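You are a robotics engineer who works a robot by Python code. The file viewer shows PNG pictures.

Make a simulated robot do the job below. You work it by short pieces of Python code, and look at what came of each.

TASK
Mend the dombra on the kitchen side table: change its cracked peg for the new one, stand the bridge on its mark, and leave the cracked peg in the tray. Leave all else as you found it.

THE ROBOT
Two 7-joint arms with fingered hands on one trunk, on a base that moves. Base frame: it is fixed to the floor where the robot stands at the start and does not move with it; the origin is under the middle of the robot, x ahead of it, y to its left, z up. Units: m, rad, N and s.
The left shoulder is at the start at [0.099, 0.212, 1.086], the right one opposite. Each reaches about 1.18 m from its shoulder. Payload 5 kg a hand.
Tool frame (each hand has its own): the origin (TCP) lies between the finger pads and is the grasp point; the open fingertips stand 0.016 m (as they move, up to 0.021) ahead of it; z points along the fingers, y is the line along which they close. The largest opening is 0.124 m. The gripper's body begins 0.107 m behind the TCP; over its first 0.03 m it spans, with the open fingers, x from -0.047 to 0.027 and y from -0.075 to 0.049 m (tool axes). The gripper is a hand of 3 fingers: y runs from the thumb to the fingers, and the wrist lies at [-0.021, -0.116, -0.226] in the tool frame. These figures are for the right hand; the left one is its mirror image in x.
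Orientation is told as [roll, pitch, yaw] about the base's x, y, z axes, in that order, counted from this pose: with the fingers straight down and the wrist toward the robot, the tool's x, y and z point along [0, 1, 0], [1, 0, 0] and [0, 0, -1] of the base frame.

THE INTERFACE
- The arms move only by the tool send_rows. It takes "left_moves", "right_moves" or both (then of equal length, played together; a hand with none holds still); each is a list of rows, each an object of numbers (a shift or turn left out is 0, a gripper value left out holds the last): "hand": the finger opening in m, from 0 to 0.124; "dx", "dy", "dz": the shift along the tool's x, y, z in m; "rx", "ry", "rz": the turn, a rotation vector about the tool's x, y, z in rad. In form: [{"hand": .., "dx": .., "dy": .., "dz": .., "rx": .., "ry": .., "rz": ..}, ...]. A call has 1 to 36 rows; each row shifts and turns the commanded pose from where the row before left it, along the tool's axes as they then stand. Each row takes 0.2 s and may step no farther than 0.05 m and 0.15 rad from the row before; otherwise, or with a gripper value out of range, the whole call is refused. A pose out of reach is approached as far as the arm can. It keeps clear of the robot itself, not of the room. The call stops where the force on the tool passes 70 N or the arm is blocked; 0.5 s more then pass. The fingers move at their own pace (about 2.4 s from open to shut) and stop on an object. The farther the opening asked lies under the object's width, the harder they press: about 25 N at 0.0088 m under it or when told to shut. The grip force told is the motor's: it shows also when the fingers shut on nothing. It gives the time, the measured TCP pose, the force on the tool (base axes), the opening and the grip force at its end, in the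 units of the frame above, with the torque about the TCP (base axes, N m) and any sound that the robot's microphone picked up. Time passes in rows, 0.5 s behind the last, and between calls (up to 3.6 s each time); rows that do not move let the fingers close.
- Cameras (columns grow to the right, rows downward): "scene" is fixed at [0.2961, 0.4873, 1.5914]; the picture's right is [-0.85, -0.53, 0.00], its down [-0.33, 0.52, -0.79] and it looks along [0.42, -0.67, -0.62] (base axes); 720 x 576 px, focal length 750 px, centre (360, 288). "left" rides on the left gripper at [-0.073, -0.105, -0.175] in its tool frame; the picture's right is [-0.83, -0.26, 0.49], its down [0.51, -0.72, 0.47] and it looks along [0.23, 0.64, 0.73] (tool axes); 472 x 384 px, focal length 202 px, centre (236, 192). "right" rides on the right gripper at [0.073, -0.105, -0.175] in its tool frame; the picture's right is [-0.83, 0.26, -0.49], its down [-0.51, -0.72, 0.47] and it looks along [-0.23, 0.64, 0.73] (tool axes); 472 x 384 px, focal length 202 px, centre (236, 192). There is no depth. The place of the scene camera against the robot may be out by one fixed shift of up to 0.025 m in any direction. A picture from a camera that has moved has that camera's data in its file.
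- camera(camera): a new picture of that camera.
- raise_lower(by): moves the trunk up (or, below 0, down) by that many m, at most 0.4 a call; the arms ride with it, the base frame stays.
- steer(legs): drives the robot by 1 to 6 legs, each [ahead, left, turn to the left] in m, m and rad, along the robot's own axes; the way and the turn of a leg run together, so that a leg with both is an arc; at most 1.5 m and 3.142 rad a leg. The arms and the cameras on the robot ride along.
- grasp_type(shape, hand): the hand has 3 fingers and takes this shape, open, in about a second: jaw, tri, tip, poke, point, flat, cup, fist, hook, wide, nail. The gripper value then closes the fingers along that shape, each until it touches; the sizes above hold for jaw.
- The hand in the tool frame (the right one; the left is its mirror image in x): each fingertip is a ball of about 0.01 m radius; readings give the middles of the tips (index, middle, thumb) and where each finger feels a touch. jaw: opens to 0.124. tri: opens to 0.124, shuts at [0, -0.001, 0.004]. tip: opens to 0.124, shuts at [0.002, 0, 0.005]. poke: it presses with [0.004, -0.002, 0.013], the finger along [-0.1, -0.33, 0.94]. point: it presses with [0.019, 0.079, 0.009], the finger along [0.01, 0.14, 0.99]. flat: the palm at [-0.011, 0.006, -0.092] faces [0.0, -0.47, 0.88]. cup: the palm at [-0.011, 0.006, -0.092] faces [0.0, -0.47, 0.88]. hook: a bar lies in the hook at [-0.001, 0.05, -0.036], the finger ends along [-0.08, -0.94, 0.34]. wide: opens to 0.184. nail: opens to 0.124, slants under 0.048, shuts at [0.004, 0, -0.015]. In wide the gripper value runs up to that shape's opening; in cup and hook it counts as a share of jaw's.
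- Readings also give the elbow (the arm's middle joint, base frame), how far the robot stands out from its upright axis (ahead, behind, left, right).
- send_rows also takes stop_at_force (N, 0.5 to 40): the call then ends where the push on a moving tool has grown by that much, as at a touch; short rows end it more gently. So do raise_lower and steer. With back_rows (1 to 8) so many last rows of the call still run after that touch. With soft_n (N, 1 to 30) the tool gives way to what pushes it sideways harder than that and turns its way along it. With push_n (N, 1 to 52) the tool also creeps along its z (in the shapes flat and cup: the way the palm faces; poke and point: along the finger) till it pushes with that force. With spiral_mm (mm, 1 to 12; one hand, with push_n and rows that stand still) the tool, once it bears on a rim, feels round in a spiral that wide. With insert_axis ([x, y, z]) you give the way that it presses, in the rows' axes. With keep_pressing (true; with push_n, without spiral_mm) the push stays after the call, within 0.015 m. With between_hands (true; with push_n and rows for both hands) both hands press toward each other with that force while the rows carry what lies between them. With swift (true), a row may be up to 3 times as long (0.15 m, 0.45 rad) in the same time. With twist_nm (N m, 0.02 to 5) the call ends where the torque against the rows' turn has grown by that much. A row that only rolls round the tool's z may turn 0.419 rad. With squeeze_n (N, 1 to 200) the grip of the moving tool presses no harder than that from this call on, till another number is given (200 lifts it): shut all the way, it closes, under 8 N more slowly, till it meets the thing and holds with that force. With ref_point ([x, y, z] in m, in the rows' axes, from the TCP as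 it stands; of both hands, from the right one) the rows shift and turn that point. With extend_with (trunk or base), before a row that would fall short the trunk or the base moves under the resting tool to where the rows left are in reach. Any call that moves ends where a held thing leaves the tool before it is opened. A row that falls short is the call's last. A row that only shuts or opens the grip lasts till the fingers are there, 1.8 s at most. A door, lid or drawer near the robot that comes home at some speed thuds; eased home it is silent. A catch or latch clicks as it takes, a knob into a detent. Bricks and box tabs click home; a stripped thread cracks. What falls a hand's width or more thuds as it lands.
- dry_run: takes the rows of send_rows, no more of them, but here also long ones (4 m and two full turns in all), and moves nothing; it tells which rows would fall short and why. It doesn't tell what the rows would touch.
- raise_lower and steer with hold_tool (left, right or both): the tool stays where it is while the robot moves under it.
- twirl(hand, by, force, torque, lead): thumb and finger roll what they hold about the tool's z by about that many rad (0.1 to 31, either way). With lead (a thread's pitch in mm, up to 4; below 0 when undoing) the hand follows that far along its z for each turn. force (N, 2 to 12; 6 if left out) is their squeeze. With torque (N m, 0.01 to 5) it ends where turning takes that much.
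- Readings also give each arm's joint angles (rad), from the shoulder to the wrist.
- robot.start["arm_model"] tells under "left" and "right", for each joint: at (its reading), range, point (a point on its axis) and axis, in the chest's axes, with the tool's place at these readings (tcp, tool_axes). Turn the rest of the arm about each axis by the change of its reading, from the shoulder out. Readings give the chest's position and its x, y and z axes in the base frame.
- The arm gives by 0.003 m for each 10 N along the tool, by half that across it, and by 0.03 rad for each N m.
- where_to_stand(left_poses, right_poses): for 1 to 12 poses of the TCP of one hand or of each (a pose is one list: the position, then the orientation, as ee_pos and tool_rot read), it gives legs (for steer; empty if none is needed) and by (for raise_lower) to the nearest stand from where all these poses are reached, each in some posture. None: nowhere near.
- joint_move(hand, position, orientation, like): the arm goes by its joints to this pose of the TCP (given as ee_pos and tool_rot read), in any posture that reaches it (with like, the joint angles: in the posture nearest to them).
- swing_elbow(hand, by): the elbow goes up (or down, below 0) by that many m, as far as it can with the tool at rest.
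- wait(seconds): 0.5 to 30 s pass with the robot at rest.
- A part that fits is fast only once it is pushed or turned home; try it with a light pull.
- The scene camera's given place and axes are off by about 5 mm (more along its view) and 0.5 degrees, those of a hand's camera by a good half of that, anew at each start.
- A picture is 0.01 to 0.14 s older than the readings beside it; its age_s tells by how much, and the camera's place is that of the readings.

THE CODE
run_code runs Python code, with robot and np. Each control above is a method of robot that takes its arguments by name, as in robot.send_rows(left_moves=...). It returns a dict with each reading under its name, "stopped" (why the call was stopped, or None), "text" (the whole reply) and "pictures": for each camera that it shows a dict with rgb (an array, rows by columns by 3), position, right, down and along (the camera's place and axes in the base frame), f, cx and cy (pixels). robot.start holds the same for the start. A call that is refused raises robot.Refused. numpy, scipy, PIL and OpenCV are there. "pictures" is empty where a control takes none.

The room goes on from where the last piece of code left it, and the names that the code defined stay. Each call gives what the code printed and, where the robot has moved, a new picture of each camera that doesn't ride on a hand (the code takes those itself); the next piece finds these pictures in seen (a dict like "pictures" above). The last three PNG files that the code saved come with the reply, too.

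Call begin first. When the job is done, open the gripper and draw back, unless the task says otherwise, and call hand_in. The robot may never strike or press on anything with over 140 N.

Request:
begin()

```text
The code runs in /workdir/runs/start0.
time_s: 0.0
left_ee_pos: [0.6536, -0.1129, 1.0434]
left_tool_rot: [0.0, 0.0, 0.0]
left_force: [0.2, -0.4, 0.4]
left_wrist_torque: [-0.01, -0.01, 0.01]
left_width: 0.1237
left_gripper_force: 0.1
left_shape: jaw
left_fingertips: [[-0.0088, 0.0703, 0.0044], [0.0157, 0.0731, 0.0046], [-0.0003, -0.0719, 0.0023]]
left_joint angles: [2.152, 0.269, -1.105, 1.986, 1.0, -2.011, 1.424]
left_elbow: [0.5684, 0.307, 1.0795]
right_ee_pos: [0.4627, -0.5726, 1.0921]
right_tool_rot: [0.0, 0.0, 0.002]
right_force: [-0.3, 0.1, -0.1]
right_wrist_torque: [-0.02, 0.01, 0.0]
right_width: 0.1238
right_gripper_force: 0.1
right_shape: jaw
right_fingertips: [[0.0097, 0.0704, 0.0049], [-0.0159, 0.0721, 0.0046], [0.0001, -0.0724, 0.0021]]
right_joint angles: [0.449, 1.248, 1.08, 2.129, 1.503, -1.874, 0.283]
right_elbow: [0.0953, -0.6745, 0.9639]
trunk travel left (down, up): [-0.275, 0.288]
robot x, y, heading: [0.0009, -0.001, 0.001]
stands out: [0.749, 0.297, 0.389, 0.754]
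chest position: [0.0829, 0.0009, 1.0977]
chest axes: [[0.8074, 0.0, -0.59], [0.0, 1.0, 0.0], [0.59, 0.0, 0.8074]]
at 0 s; pictures: scene
```

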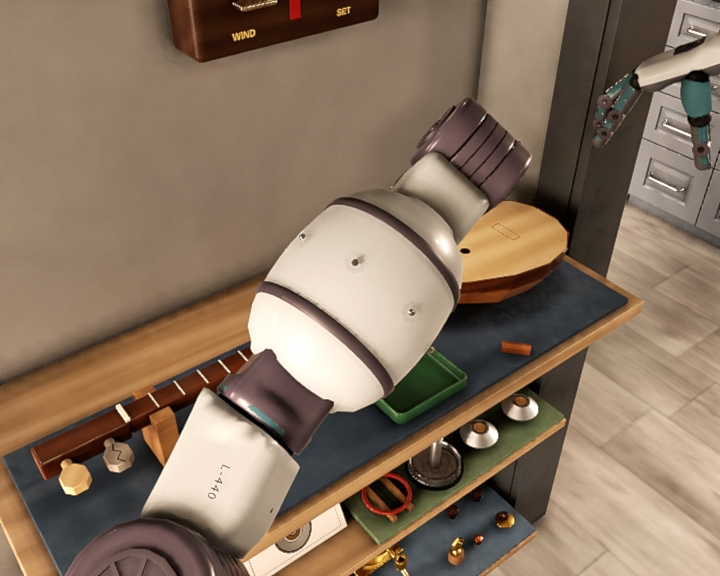

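```python
import json
from PIL import Image
print({k:(v if k not in('pictures','text') else '...') for k,v in robot.start.items()})
for c in ['left','right']:
    r=robot.camera(camera=c)
    p=r['pictures'][c]
    print({k:v for k,v in p.items() if k!='rgb'})
    Image.fromarray(p['rgb']).resize((944,768),Image.LANCZOS).save(c+'.png')
print({k:v for k,v in robot.start['pictures']['scene'].items() if k!='rgb'})
```

```text
{'stopped': None, 'text': '...', 'time_s': 0.0, 'left_ee_pos': [0.6536, -0.1129, 1.0434], 'left_tool_rot': [0.0, 0.0, 0.0], 'left_force': [0.2, -0.4, 0.4], 'left_wrist_torque': [-0.01, -0.01, 0.01], 'left_width': 0.1237, 'left_gripper_force': 0.1, 'left_shape': 'jaw', 'left_fingertips': [[-0.0088, 0.0703, 0.0044], [0.0157, 0.0731, 0.0046], [-0.0003, -0.0719, 0.0023]], 'left_joint angles': [2.152, 0.269, -1.105, 1.986, 1.0, -2.011, 1.424], 'left_elbow': [0.5684, 0.307, 1.0795], 'right_ee_pos': [0.4627, -0.5726, 1.0921], 'right_tool_rot': [0.0, 0.0, 0.002], 'right_force': [-0.3, 0.1, -0.1], 'right_wrist_torque': [-0.02, 0.01, 0.0], 'right_width': 0.1238, 'right_gripper_force': 0.1, 'right_shape': 'jaw', 'right_fingertips': [[0.0097, 0.0704, 0.0049], [-0.0159, 0.0721, 0.0046], [0.0001, -0.0724, 0.0021]], 'right_joint angles': [0.449, 1.248, 1.08, 2.129, 1.503, -1.874, 0.283], 'right_elbow': [0.0953, -0.6745, 0.9639], 'trunk travel left (down, up)': [-0.275, 0.288], 'robot x, y, heading': [0.0009, -0.001, 0.001], 'stands out': [0.749, 0.297, 0.389, 0.754], 'chest position': [0.0829, 0.0009, 1.0977], 'chest axes': [[0.8074, 0.0, -0.59], [0.0, 1.0, 0.0], [0.59, 0.0, 0.8074]], 'pictures': '...', 'arm_model': {'left': {'at': [2.15112, 0.26878, -1.10497, 1.98566, 1.0006, -2.0101, 1.42436], 'range': [[-1.15192, 2.96706], [-0.40143, 2.56563], [-2.56563, 2.56563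], [0.03491, 2.51327], [-2.86234, 2.86234], [-2.00713, 2.00713], [-3.00197, 3.00197]], 'point': [[0.02, 0.1279, 0.0], [0.02, 0.2117, 0.0], [0.1357, 0.2498, 0.0759], [0.404, 0.3079, 0.2711], [0.3777, 0.1776, 0.331], [0.2669, -0.0913, 0.406], [0.3196, -0.0913, 0.3901]], 'axis': [[0.0, -1.0, 0.0], [-0.5483, 0.0, 0.8363], [-0.8062, -0.2656, -0.5286], [0.5897, -0.433, -0.6818], [0.3687, 0.8954, -0.2497], [-0.2866, -0.146, -0.9469], [-0.9571, 0.0, 0.2897]], 'slides': [False, False, False, False, False, False, False], 'tcp': [0.4935, -0.1126, 0.2923], 'tool_axes': [[0.0, 1.0, -0.0001], [0.8074, 0.0001, 0.59], [0.59, 0.0, -0.8074]]}, 'right': {'at': [0.44925, 1.24878, 1.08071, 2.12895, 1.50273, -1.87518, 0.28222], 'range': [[-1.15192, 2.96706], [-0.40143, 2.56563], [-2.56563, 2.56563], [0.03491, 2.51327], [-2.86234, 2.86234], [-2.00713, 2.00713], [-3.00197, 3.00197]], 'point': [[0.02, -0.128, 0.0], [0.02, -0.2117, 0.0], [0.0397, -0.3479, -0.0409], [0.0879, -0.6756, -0.102], [0.0902, -0.6723, 0.0438], [0.0838, -0.5925, 0.3332], [0.1365, -0.5925, 0.3173]], 'axis': [[0.0, -1.0, 0.0], [-0.9008, 0.0, -0.4343], [0.1375, -0.9486, -0.2851], [-0.9887, -0.149, 0.0191], [-0.0214, 0.2655, 0.9639], [0.081, -0.9604, 0.2664], [0.9571, 0.0004, -0.2898]], 'slides': [False, False, False, False, False, False, False], 'tcp': [0.3103, -0.5711, 0.2194], 'tool_axes': [[-0.0003, 1.0, 0.0001], [0.8074, 0.0002, 0.5899], [0.5899, 0.0003, -0.8074]]}}}
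{'position': array([ 0.5482, -0.1855,  1.2186]), 'right': array([-0.2615, -0.8299, -0.4929]), 'down': array([-0.7224,  0.5069, -0.4703]), 'along': array([ 0.6401,  0.2331, -0.7321]), 'f': 202.4, 'cx': 236.0, 'cy': 192.0, 'age_s': 0.05}
{'position': array([ 0.357 , -0.4979,  1.2667]), 'right': array([ 0.2611, -0.8308,  0.4915]), 'down': array([-0.7214, -0.5063, -0.4725]), 'along': array([ 0.6414, -0.2312, -0.7315]), 'f': 202.4, 'cx': 236.0, 'cy': 192.0, 'age_s': 0.026}
{'position': array([0.2961, 0.4873, 1.5914]), 'right': array([-0.847 , -0.5316,  0.    ]), 'down': array([-0.3273,  0.5214, -0.788 ]), 'along': array([ 0.4189, -0.6675, -0.6156]), 'f': 750.5, 'cx': 360.0, 'cy': 288.0, 'age_s': 0.055}
at 0 s; pictures: left.png, right.png
```

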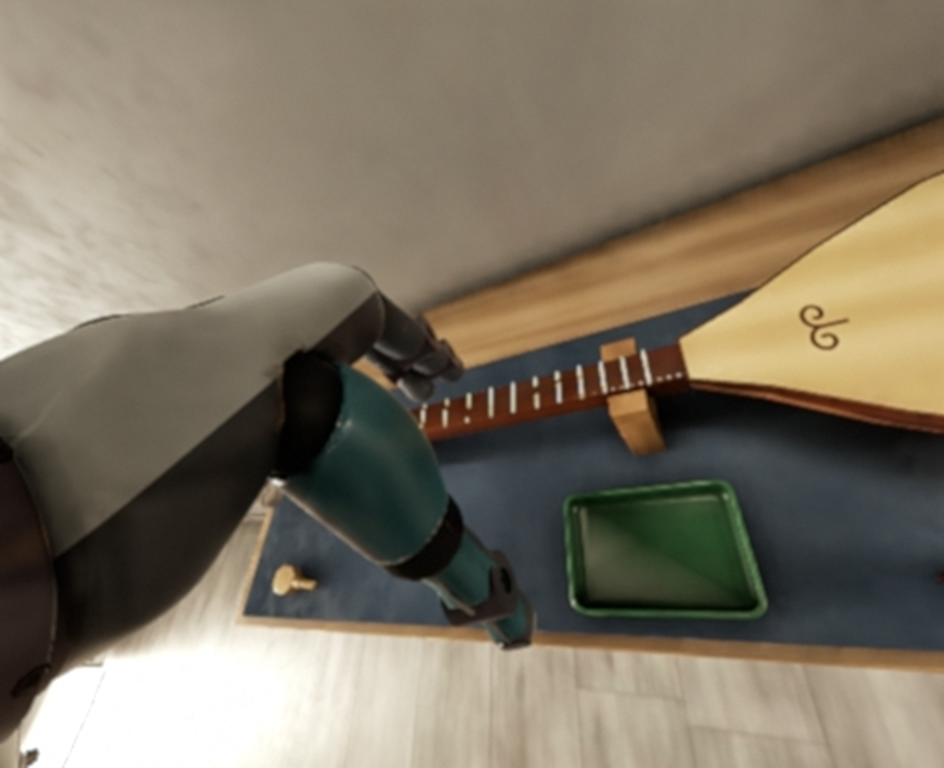

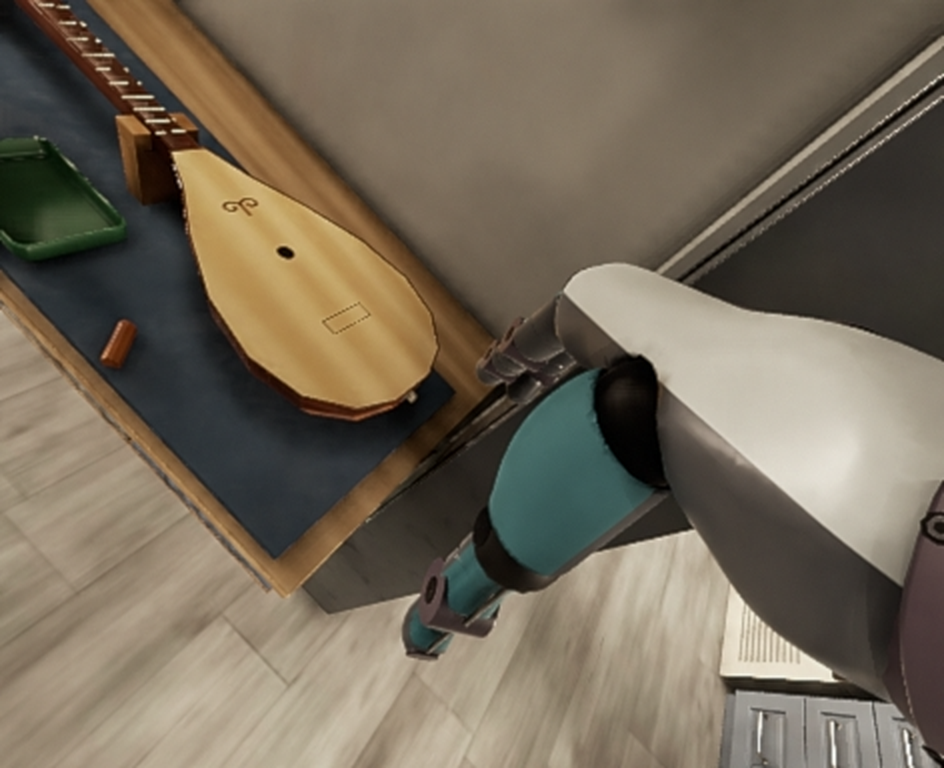

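```python
from scipy.spatial.transform import Rotation as Rot
import cv2
R0=np.array([[0,1,0],[1,0,0],[0,0,-1]],float).T
def Rm(rpy): return Rot.from_euler('xyz',rpy).as_matrix()@R0
def rpy_of(R): return Rot.from_matrix(R@R0.T).as_euler('xyz')
def ray(p,u,v):
    d=np.array(p['along'])+np.array(p['right'])*(u-p['cx'])/p['f']+np.array(p['down'])*(v-p['cy'])/p['f']
    return np.array(p['position']),d/np.linalg.norm(d)
def tri(*obs):
    A=np.zeros((3,3));b=np.zeros(3);rs=[]
    for p,u,v in obs:
        o,d=ray(p,u,v);M=np.eye(3)-np.outer(d,d);A+=M;b+=M@o;rs.append((o,M))
    x=np.linalg.solve(A,b)
    return x.round(4),[round(float(np.linalg.norm(M@(x-o))),4) for o,M in rs]
def onz(p,u,v,z):
    o,d=ray(p,u,v);return (o+d*(z-o[2])/d[2]).round(4)
def proj(p,X):
    d=np.array(X)-p['position'];z=d@p['along']
    return np.array([p['cx']+p['f']*(d@p['right'])/z,p['cy']+p['f']*(d@p['down'])/z])
def cam(c,name=None,s=2):
    p=robot.camera(camera=c)['pictures'][c]
    if name: 
        im=Image.fromarray(p['rgb']);im.resize((im.width*s,im.height*s),Image.LANCZOS).save(name+'.png')
    return p
def crop(p,box,name,s=6):
    im=Image.fromarray(p['rgb']).crop(box);im.resize((im.width*s,im.height*s),Image.BICUBIC).save(name+'.png')
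S0=robot.start['pictures']['scene'];L0=cam('left');Rr0=cam('right')
print('mark',tri((S0,506,232),(Rr0,173,159)))
print('hole',tri((S0,465,251),(Rr0,142.5,126)))
print('bridge',tri((S0,516,348),(Rr0,59,171.5)))
print('table corner',tri((S0,643,302),(Rr0,142,297)))
print('mat corner',tri((S0,628,300),(Rr0,138,279)))
print('tray corner',tri((S0,466,380),(Rr0,15,127),(L0,382,305)))
print('orn',tri((L0,411,163),(Rr0,120,103)))
```

```text
mark (array([ 0.622 , -0.454 ,  0.9464]), [0.003, 0.003])
hole (array([ 0.6526, -0.3722,  0.9479]), [0.003, 0.003])
bridge (array([ 0.5299, -0.3012,  0.8656]), [0.002, 0.002])
table corner (array([ 0.4081, -0.5362,  0.8398]), [0.0006, 0.0006])
mat corner (array([ 0.4285, -0.5144,  0.8504]), [0.0012, 0.0012])
tray corner (array([ 0.5613, -0.2036,  0.8709]), [0.0038, 0.0039, 0.0032])
orn (array([ 0.6706, -0.3181,  0.9568]), [0.0018, 0.0018])
at 0 s; pictures: none, as the robot has not moved
```

```python
ST={'r':robot.start}
def upd(r):
    ST['r']=r;return r
def pose(h):
    r=ST['r'];return np.array(r[h+'_ee_pos']),Rm(r[h+'_tool_rot'])
def rows_to(p0,Ra,p1,Rb,step=0.03,rstep=0.1,hand=None,n=None):
    dv=Rot.from_matrix(Ra.T@Rb).as_rotvec()
    if n is None: n=max(1,int(np.ceil(max(np.linalg.norm(p1-p0)/step,np.linalg.norm(dv)/rstep))))
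    rows=[];R=Ra.copy();dR=Rot.from_rotvec(dv/n).as_matrix()
    for i in range(n):
        d=R.T@((p1-p0)/n)
        row=dict(dx=float(d[0]),dy=float(d[1]),dz=float(d[2]),rx=float(dv[0]/n),ry=float(dv[1]/n),rz=float(dv[2]/n))
        if hand is not None: row['hand']=hand
        rows.append(row);R=R@dR
    return rows
def show(r,h):
    print('t',r['time_s'],'stop',r['stopped'],'|',h,r[h+'_ee_pos'],r[h+'_tool_rot'],'F',r[h+'_force'],'T',r[h+'_wrist_torque'],'w',r[h+'_width'],'g',r[h+'_gripper_force'])
    for k in r:
        if 'sound' in k or 'touch' in k or 'mean' in k: print('   ',k,r[k])
def send(h,rows,q=False,**kw):
    r=upd(robot.send_rows(**{h+'_moves':rows},**kw))
    if not q: show(r,h)
    return r
def move(h,pos=None,R=None,step=0.03,rstep=0.1,hand=None,dry=False,**kw):
    p0,Ra=pose(h)
    p1=p0 if pos is None else np.array(pos,float)
    Rb=Ra if R is None else (Rm(R) if np.shape(R)==(3,) else R)
    rows=rows_to(p0,Ra,p1,Rb,step,rstep,hand)
    if dry:
        print(robot.dry_run(**{h+'_moves':rows[:36]})['text']);return
    for i in range(0,len(rows),36):
        r=send(h,rows[i:i+36],**kw)
        if r['stopped']: break
    return r
move('left',[0.55,0.22,1.08],[0,0,0],dry=True)
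r=move('left',[0.55,0.22,1.08],[0,0,0])
print(r['text'])
L1=cam('left','left')
```

```text
every row is in reach
left fingertips at the last pose, as now bent (base frame): [[0.621, 0.211, 1.075], [0.622, 0.236, 1.074], [0.478, 0.22, 1.077]]
t 3.0 stop None | left [0.5503, 0.2194, 1.0787] [0.0, 0.0, 0.0] F [0.1, 0.4, 0.5] T [0.02, 0.01, 0.02] w 0.1237 g 0.1
time_s: 3.0
left_ee_pos: [0.5503, 0.2194, 1.0787]
left_tool_rot: [0.0, 0.0, 0.0]
left_force: [0.1, 0.4, 0.5]
left_wrist_torque: [0.02, 0.01, 0.02]
left_width: 0.1237
left_gripper_force: 0.1
left_shape: jaw
left_fingertips: [[-0.0088, 0.0703, 0.0044], [0.0157, 0.0731, 0.0046], [-0.0003, -0.0719, 0.0023]]
left_joint angles: [2.442, 1.166, -1.199, 2.402, 1.463, -1.681, 1.199]
left_elbow: [0.3081, 0.6418, 1.1536]
right_ee_pos: [0.4629, -0.5725, 1.0908]
right_tool_rot: [0.002, 0.0, 0.002]
right_force: [0.7, 0.4, -0.4]
right_wrist_torque: [0.02, -0.01, 0.01]
right_width: 0.1237
right_gripper_force: 0.1
right_shape: jaw
right_fingertips: [[0.0097, 0.0704, 0.0049], [-0.0159, 0.0721, 0.0046], [0.0001, -0.0724, 0.0021]]
right_joint angles: [0.449, 1.248, 1.08, 2.129, 1.501, -1.874, 0.281]
right_elbow: [0.0917, -0.6758, 0.9648]
left joints allow a turn about the tool's z of: [3.491, -1.047]
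trunk travel left (down, up): [-0.275, 0.288]
robot x, y, heading: [0.0009, -0.0011, 0.001]
stands out: [0.647, 0.297, 0.719, 0.754]
chest position: [0.0838, -0.0012, 1.099]
chest axes: [[0.8075, 0.0002, -0.5898], [0.0001, 1.0, 0.0005], [0.5898, -0.0005, 0.8075]]
at 3 s; pictures: scene, left.png
```

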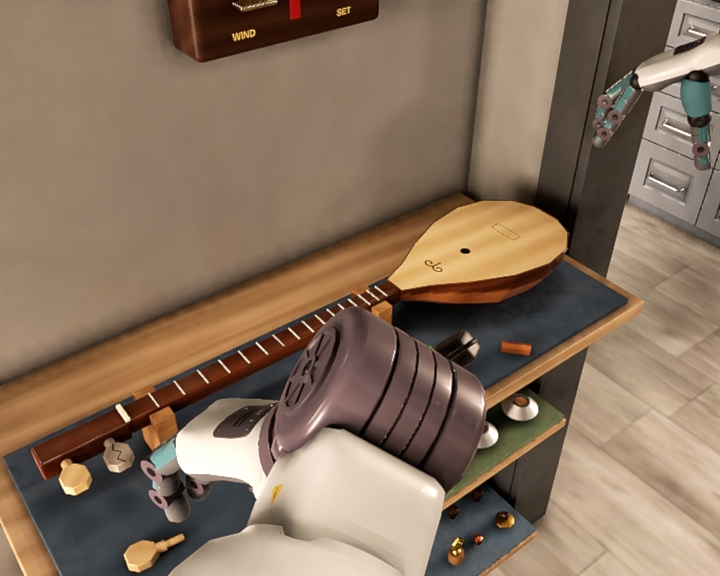

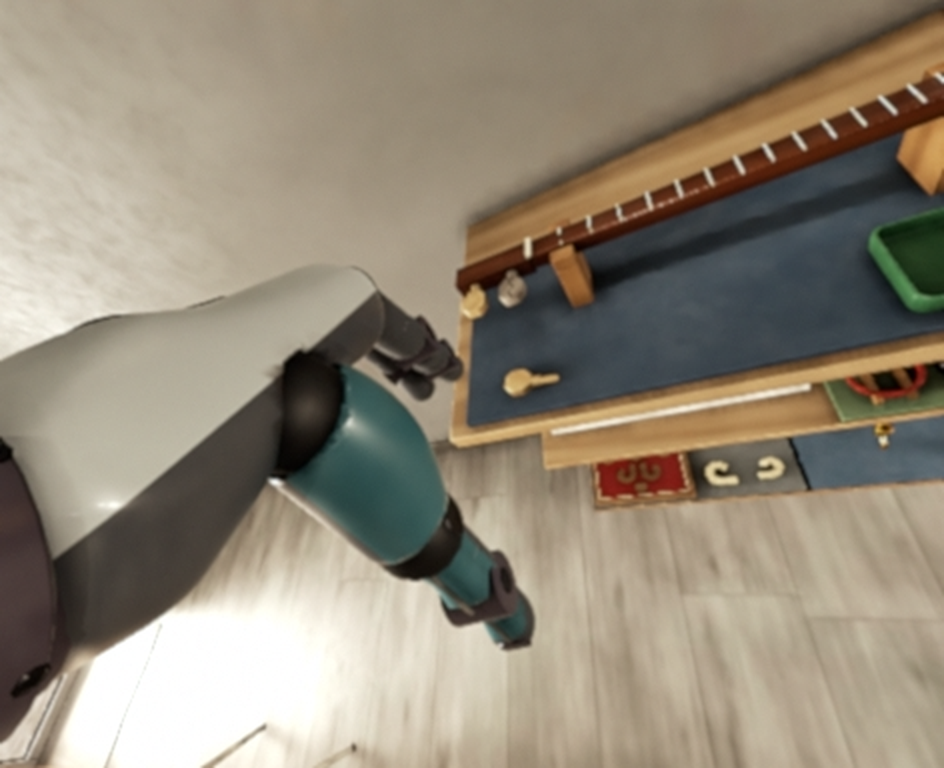

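```python
S1=seen['scene']
crop(S1,(10,370,210,576),'c1',5)
crop(S1,(380,180,600,380),'c2',5)
crop(L1,(215,100,315,210),'c3',8)
print('cracked',tri((S1,118,456),(L1,256,145.5)))
print('good',tri((S1,75,478),(L1,237,152)))
print('new head',tri((S1,141,555),(L1,258.5,191),(L0,143,290)))
print('new tip',tri((S1,184,538),(L1,279,189),(L0,158,292)))
print('nut',tri((S1,123,411),(L1,264,123)))
```

```text
cracked (array([0.8223, 0.1644, 0.9248]), [0.0048, 0.0048])
good (array([0.8371, 0.2123, 0.9281]), [0.005, 0.005])
new head (array([0.7428, 0.2188, 0.8707]), [0.006, 0.0071, 0.0025])
new tip (array([0.7215, 0.1756, 0.8661]), [0.0071, 0.0079, 0.0032])
nut (array([0.8526, 0.122 , 0.9432]), [0.0053, 0.0053])
at 3 s; pictures: c1.png, c2.png, c3.png
```

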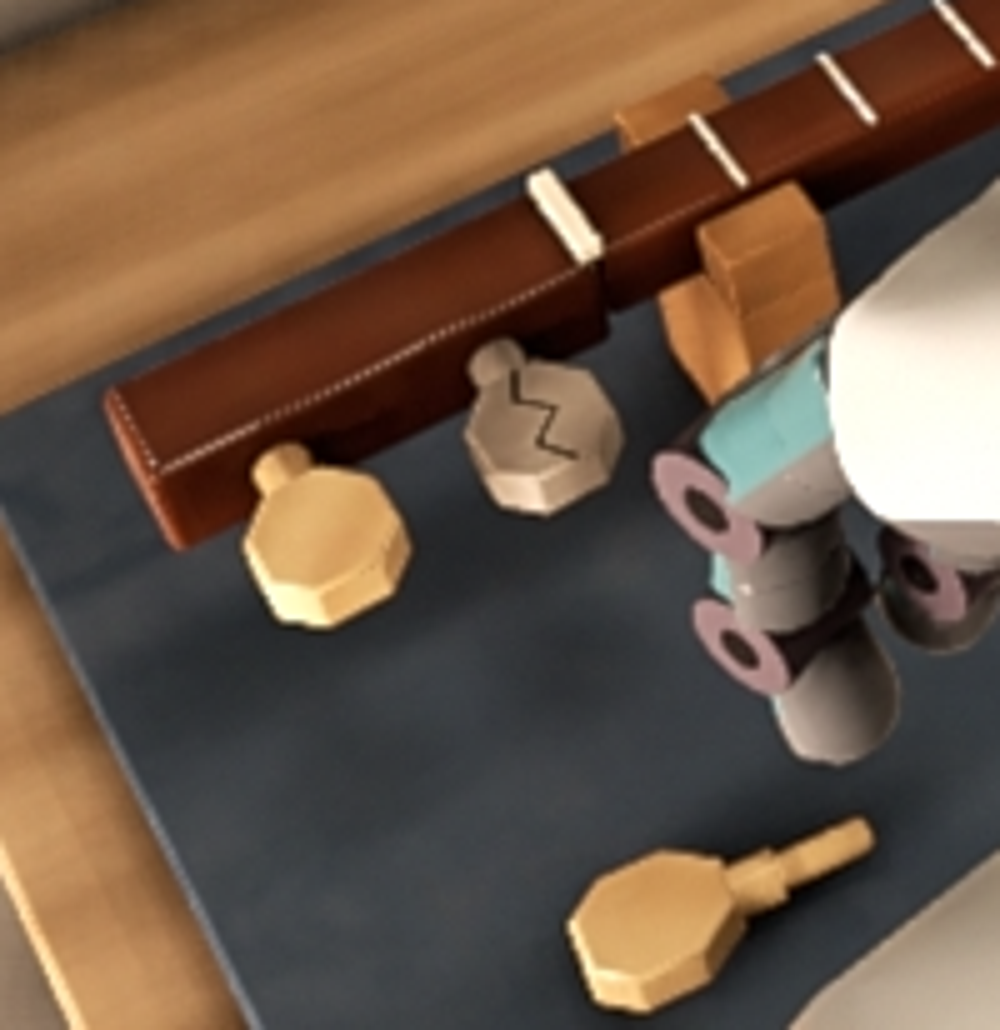

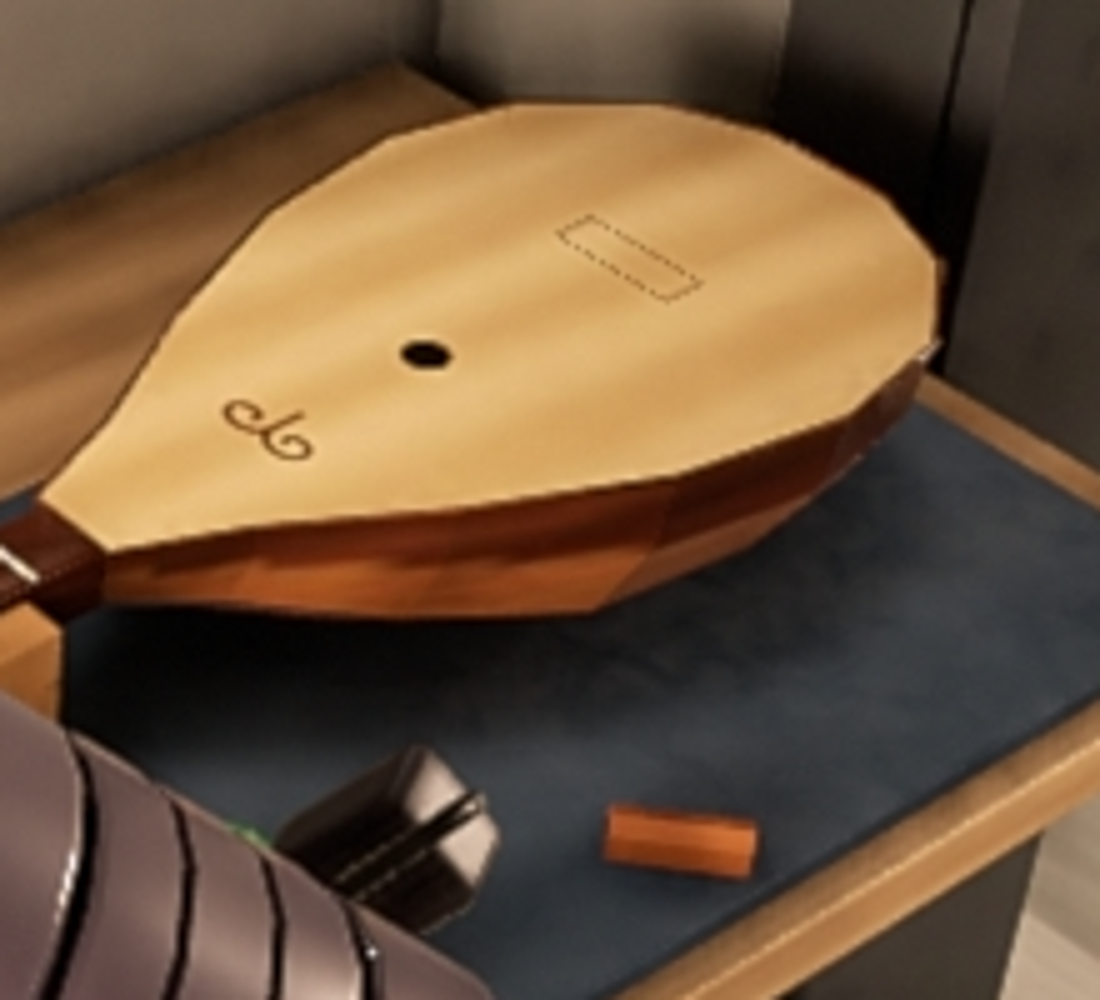

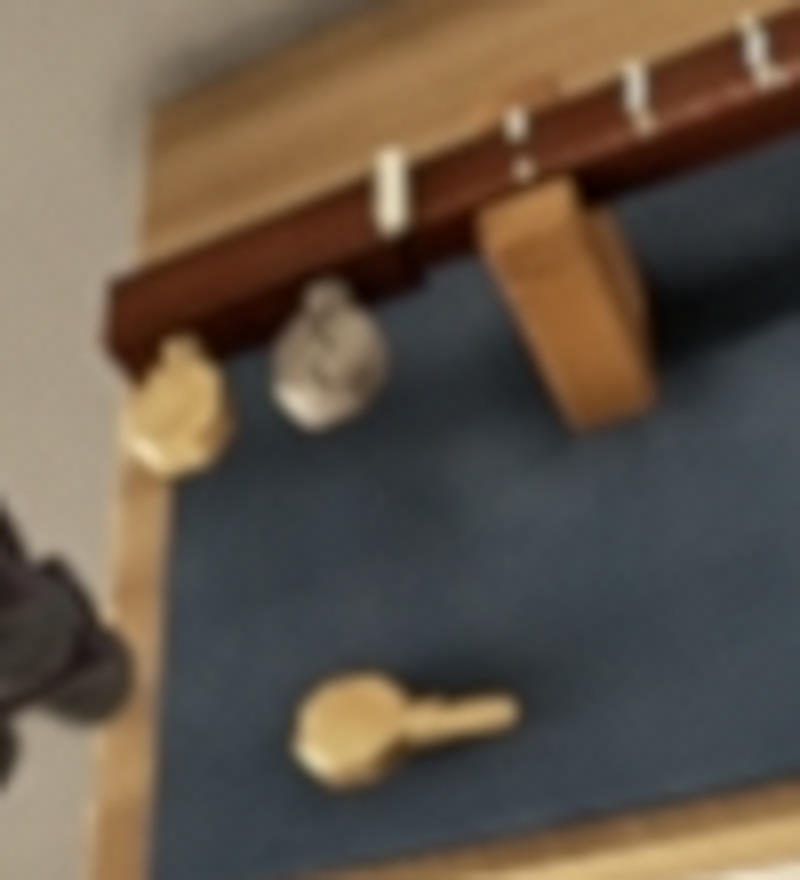

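```python
views=[]
for i,(pos,rpy) in enumerate([([0.70,0.24,1.03],[0,0,-0.38]),([0.74,0.30,1.02],[0,0.35,-0.38])]):
    move('left',pos,rpy,dry=True)
r=move('left',[0.70,0.24,1.02],[0,0,-0.38]);L2=cam('left','l2')
r=move('left',[0.72,0.26,1.02],[0,0.4,-0.38]);L3=cam('left','l3')
print(r['left_joint angles'],r['left_elbow'])
```

```text
every row is in reach
left fingertips at the last pose, as now bent (base frame): [[0.763, 0.206, 1.026], [0.773, 0.229, 1.025], [0.633, 0.267, 1.028]]
every row is in reach
left fingertips at the last pose, as now bent (base frame): [[0.797, 0.268, 0.992], [0.807, 0.291, 0.991], [0.677, 0.326, 1.043]]
t 4.7 stop None | left [0.7005, 0.2397, 1.0193] [0.002, 0.004, -0.38] F [-0.7, 1.0, 0.9] T [-0.01, -0.03, 0.03] w 0.1237 g 0.2
t 6.0 stop None | left [0.7202, 0.261, 1.021] [-0.004, 0.395, -0.382] F [-1.3, 1.7, 0.4] T [-0.04, 0.01, 0.01] w 0.1237 g 0.1
[2.302, 0.942, -1.325, 1.758, 1.59, -1.656, 0.443] [0.4037, 0.5766, 1.1337]
at 6 s; pictures: scene, l2.png, l3.png
```

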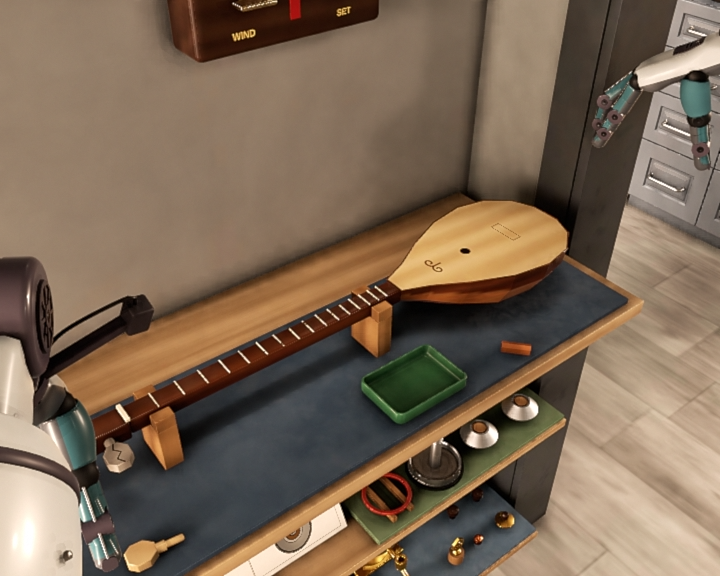

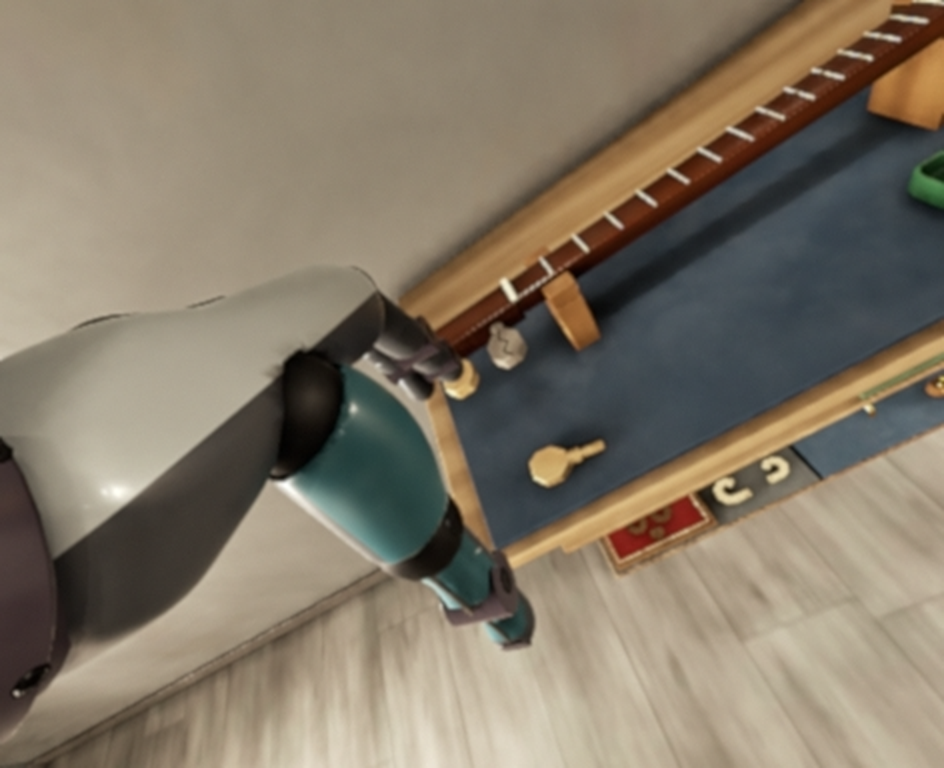

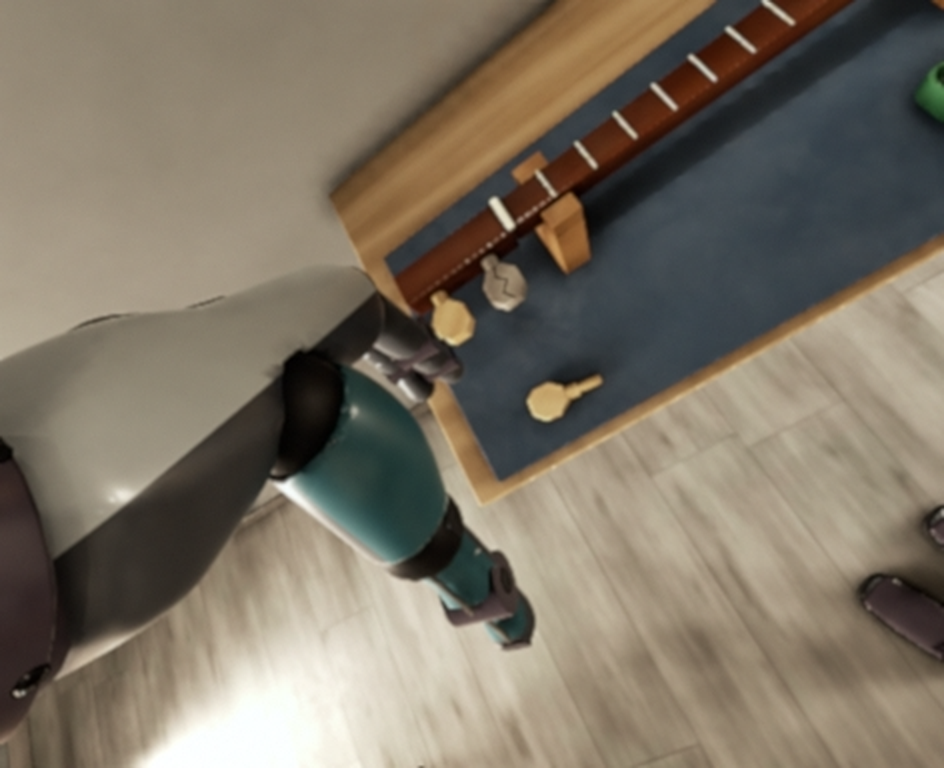

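```python
from PIL import ImageDraw
def zoom(p,box,s=8,pts=None,lines=None,gam=1.0,tick=10):
    a=p['rgb']
    if gam!=1: a=(255*(a/255.)**gam).astype(np.uint8)
    im=Image.fromarray(a).crop(box);im=im.resize((im.width*s,im.height*s),Image.BICUBIC)
    d=ImageDraw.Draw(im)
    # continuous coords: pixel i covers [i,i+1)
    for x in range((box[0]//tick+1)*tick,box[2],tick):
        X=(x-box[0])*s;d.line([(X,0),(X,8)],fill=(0,255,255));d.text((X+2,8),str(x),fill=(0,255,255))
    for y in range((box[1]//tick+1)*tick,box[3],tick):
        Y=(y-box[1])*s;d.line([(0,Y),(8,Y)],fill=(0,255,255));d.text((9,Y-5),str(y),fill=(0,255,255))
    def P(X):
        q=proj(p,X);return ((q[0]-box[0])*s,(q[1]-box[1])*s)
    if pts is not None:
        for X in pts:
            x,y=P(X);d.ellipse([x-3,y-3,x+3,y+3],outline=(0,255,0))
    if lines is not None:
        for L in lines: d.line([P(X) for X in L],fill=(0,255,0),width=1)
    return im
S2=seen['scene']
zoom(L3,(185,65,315,220),7).save('a.png')
zoom(L2,(200,115,320,255),7).save('b.png')
zoom(S1,(20,380,200,576),5).save('c.png')
```

```text
at 6 s; pictures: a.png, b.png, c.png
```

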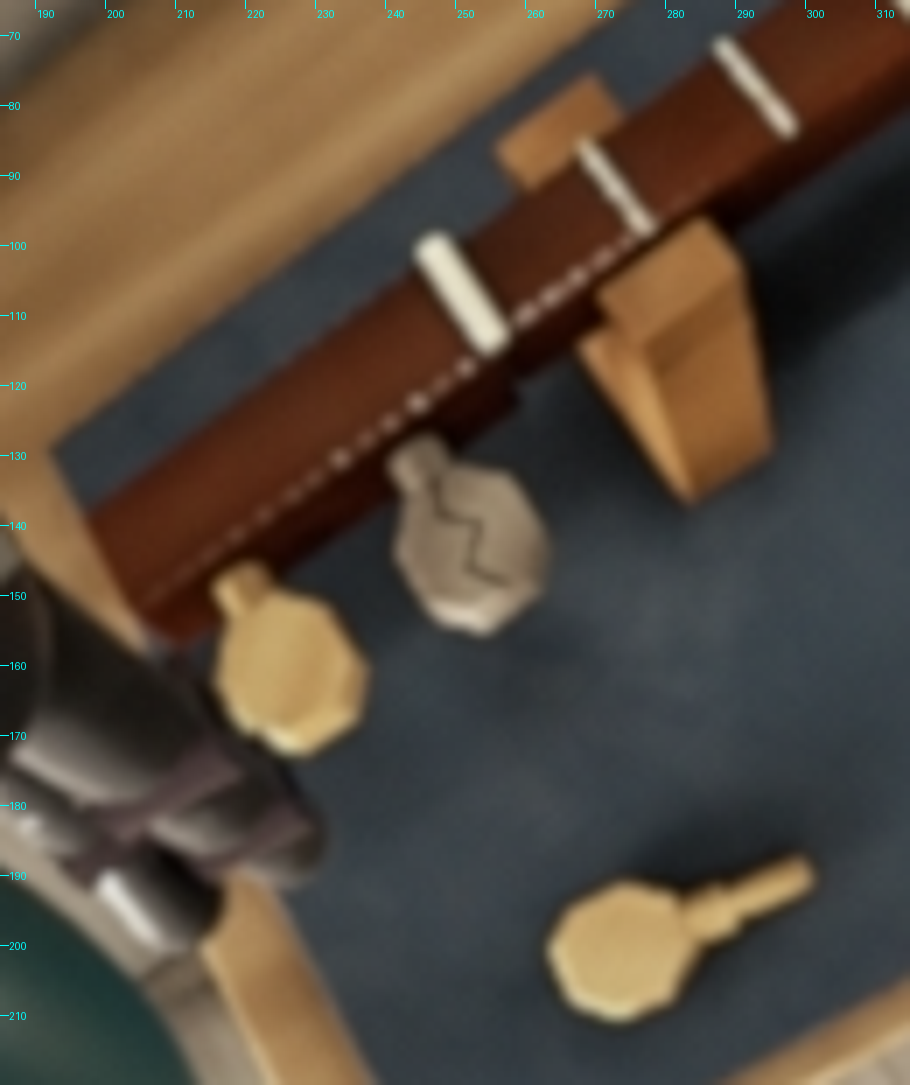

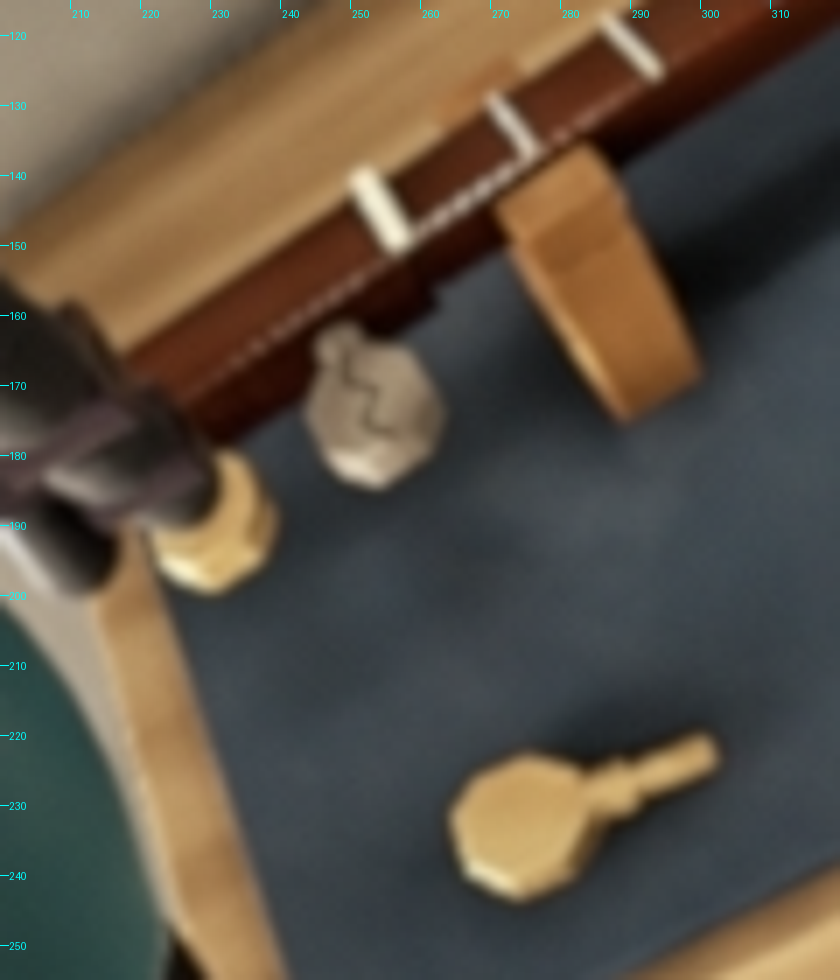

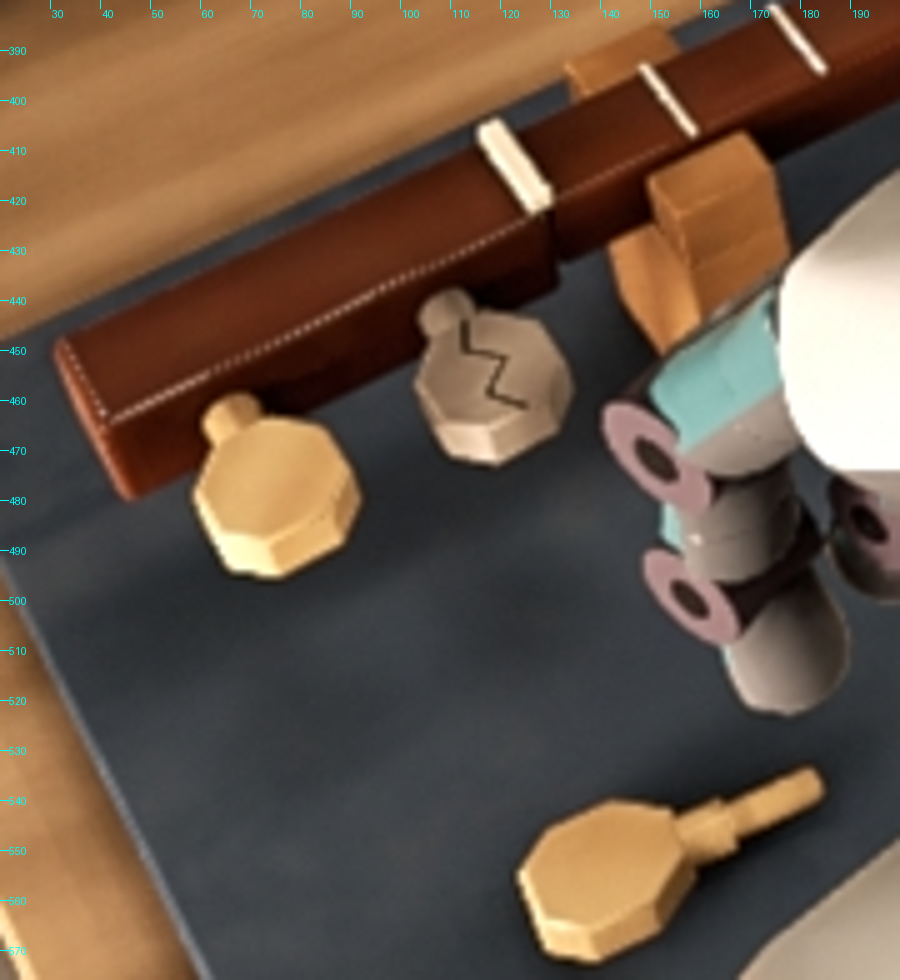

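```python
ang=-0.381
nn=np.array([np.cos(ang),np.sin(ang),0]);uu=np.array([-np.sin(ang),np.cos(ang),0]);zz=np.array([0,0,1.])
def Ryz(y,z):
    y=np.array(y,float);z=np.array(z,float);z/=np.linalg.norm(z);y=y-z*(y@z);y/=np.linalg.norm(y)
    return np.array([np.cross(y,z),y,z]).T
AM=robot.start['arm_model']
def fk(h,q,full=False):
    m=AM[h];R=np.eye(3);t=np.zeros(3);pts=[]
    for i in range(7):
        a=np.array(m['axis'][i]);a=a/np.linalg.norm(a);p=np.array(m['point'][i])
        pts.append(R@p+t)
        Ri=Rot.from_rotvec(a*(q[i]-m['at'][i])).as_matrix()
        t=R@(p-Ri@p)+t;R=R@Ri
    r=ST['r'];C=np.array(r['chest axes']).T;c=np.array(r['chest position'])
    P=C@(R@np.array(m['tcp'])+t)+c;RR=C@R@np.array(m['tool_axes']).T
    return (P,RR,[C@x+c for x in pts]) if full else (P,RR)
P,RR,pts=fk('left',ST['r']['left_joint angles'],True);print(P,rpy_of(RR),np.round(pts,3))
from scipy.optimize import least_squares
def ik(h,pos,R,q0,w=0.01):
    lo,hi=np.array(AM[h]['range']).T;q0=np.clip(q0,lo+0.02,hi-0.02)
    def f(q):
        P,RR=fk(h,q);return np.r_[(P-pos)*3,Rot.from_matrix(RR@R.T).as_rotvec(),w*(q-q0)]
    s=least_squares(f,q0,bounds=(lo+0.01,hi-0.01));return s.x,np.linalg.norm(s.fun[:6])
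RB=Ryz(-zz,nn)
pc=np.array([0.822,0.164,0.925])
rng=np.random.default_rng(0);lo,hi=np.array(AM['left']['range']).T
for k in range(10):
    q,e=ik('left',pc,RB,rng.uniform(lo,hi))
    if e<0.01: print(q.round(2),np.round(fk('left',q,True)[2][3],2))
print(rpy_of(RB))
print(robot.where_to_stand(left_poses=[list(pc)+list(rpy_of(RB)),list(pc-0.1*nn)+list(rpy_of(RB))])['text'])
```

```text
[0.71985868 0.26029577 1.02002812] [-0.00401987  0.39557839 -0.38113495] [[0.098 0.127 1.092]
 [0.098 0.211 1.092]
 [0.182 0.327 1.1  ]
 [0.404 0.578 1.133]
 [0.52  0.502 1.18 ]
 [0.709 0.288 1.273]
 [0.722 0.283 1.219]]
[ 1.22  0.63 -0.43  2.13 -2.49  1.38  0.38] [0.35 0.48 0.78]
[-1.11  2.11  1.66  2.13 -2.39  0.92  0.97] [0.37 0.6  1.05]
[ 1.48  0.89 -0.81  2.13  0.73 -1.16 -2.49] [0.36 0.57 0.9 ]
solution.py:74: UserWarning: Gimbal lock detected. Setting third angle to zero since it is not possible to uniquely determine all angles.
[-2.76059265  1.57079633  0.        ]
legs: []
by: 0.0
at 6 s; pictures: scene
```

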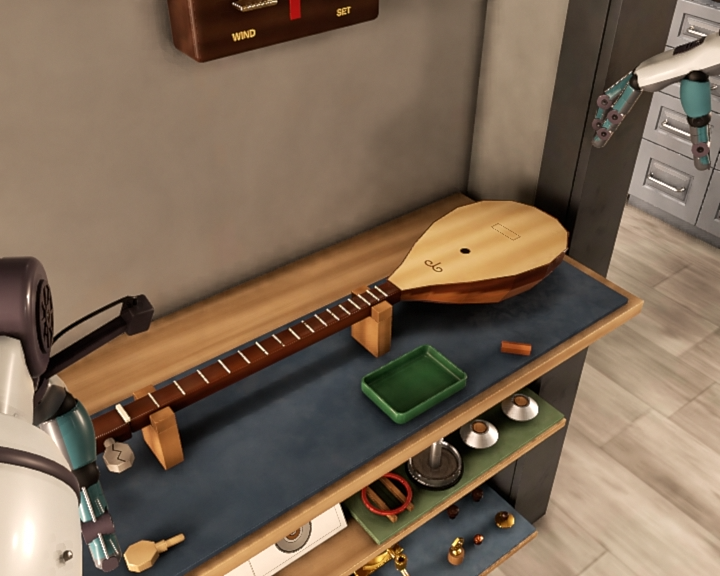

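```python
O=np.array([0.822,0.164,0.0])
def W(n,u,z): return O+n*nn+u*uu+z*zz
def toW(X): X=np.array(X)-O;return np.array([X@nn,X@uu,X[2]]).round(4)
for nm,(u,v) in dict(back=(166,97),front=(242,252),matf=(250.5,240),matb=(192,129.5)).items(): print(nm,toW(onz(L3,u,v,0.855)))
print('mat front corner',tri((L3,250.5,240),(L2,247,275),(L1,234.5,213.5)))
print('nut',[toW(tri((L3,251,106.5),(L2,254,144.7),(L1,264,123.6))[0])])
RA=Ryz(-uu,-zz);print(rpy_of(RA))
move('left',W(-0.03,0,1.02),RA,dry=True)
q,e=ik('left',W(-0.03,0,1.02),RA,np.array(ST['r']['left_joint angles']));print(q.round(2),e,[toW(x) for x in fk('left',q,True)[2][3:]])
```

```text
back [0.2718 0.1218 0.855 ]
front [-0.1432  0.1131  0.855 ]
matf [-0.1313  0.0882  0.855 ]
matb [0.1456 0.0974 0.855 ]
mat front corner (array([0.7324, 0.294 , 0.8626]), [0.0013, 0.0026, 0.0013])
nut [array([ 0.0304, -0.0334,  0.9587])]
[ 0.          0.         -1.95179633]
every row is in reach
left fingertips at the last pose, as now bent (base frame): [[0.759, 0.112, 1.015], [0.782, 0.102, 1.014], [0.82, 0.242, 1.018]]
[ 2.08  0.63 -1.01  1.3   1.98 -1.8  -1.14] 0.0002618148726342086 [array([-0.4103,  0.1632,  1.0642]), array([-0.2746,  0.1707,  1.1169]), array([-0.0088,  0.1157,  1.2456]), array([-0.0088,  0.0827,  1.2016])]
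at 6 s; pictures: scene
```

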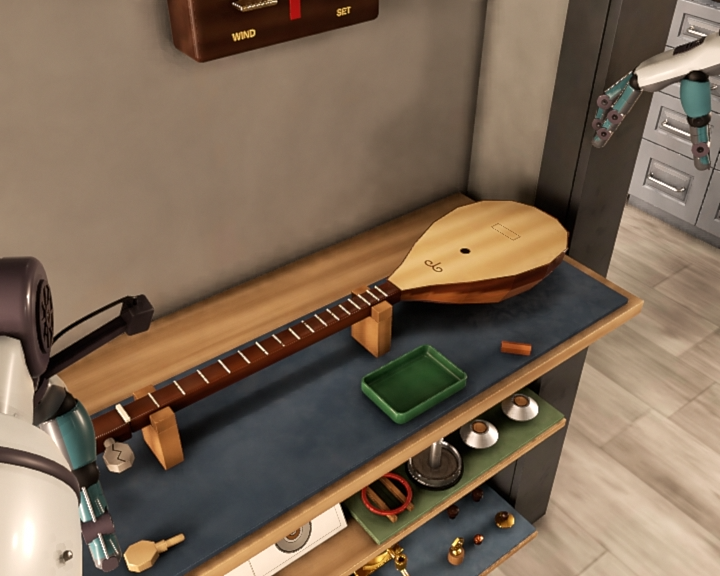

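```python
r=move('left',W(-0.04,0,1.03),RA)
r=upd(robot.grasp_type(shape='tip',hand='left'));print(r['left_fingertips'],r['left_width'])
r=move('left',W(-0.03,-0.02,1.0),RA);L4=cam('left','l4')
Rt=Rot.from_rotvec(nn*0.5).as_matrix()@RA
print(Rt[:,1]@uu,Rt[:,1]@zz,Rt[:,2]@uu)
r=move('left',W(-0.04,-0.03,1.03),Rt);L5=cam('left','l5')
print(r['left_joint angles'])
```

```text
t 9.8 stop None | left [0.7838, 0.1788, 1.0284] [0.0, 0.0, -1.951] F [0.1, -0.4, 0.2] T [0.04, -0.02, -0.01] w 0.1237 g 0.1
[[0.0003, 0.071, 0.0032], [0.013, -0.0032, -0.0511], [-0.0003, -0.0719, 0.0023]] 0.1163
t 11.6 stop None | left [0.7872, 0.1567, 1.0019] [0.0, 0.002, -1.957] F [0.3, 0.6, 0.0] T [-0.02, 0.02, -0.01] w 0.1163 g 0.1
-0.8775825618903726 -0.479425538604203 0.479425538604203
t 13.5 stop None | left [0.7736, 0.1513, 1.0293] [-0.002, 0.5, -1.953] F [-0.9, -0.3, 0.8] T [0.0, 0.02, -0.03] w 0.1163 g 0.0
[2.323, 0.593, -1.319, 1.496, 1.778, -1.817, -0.986]
at 14 s; pictures: scene, l4.png, l5.png
```

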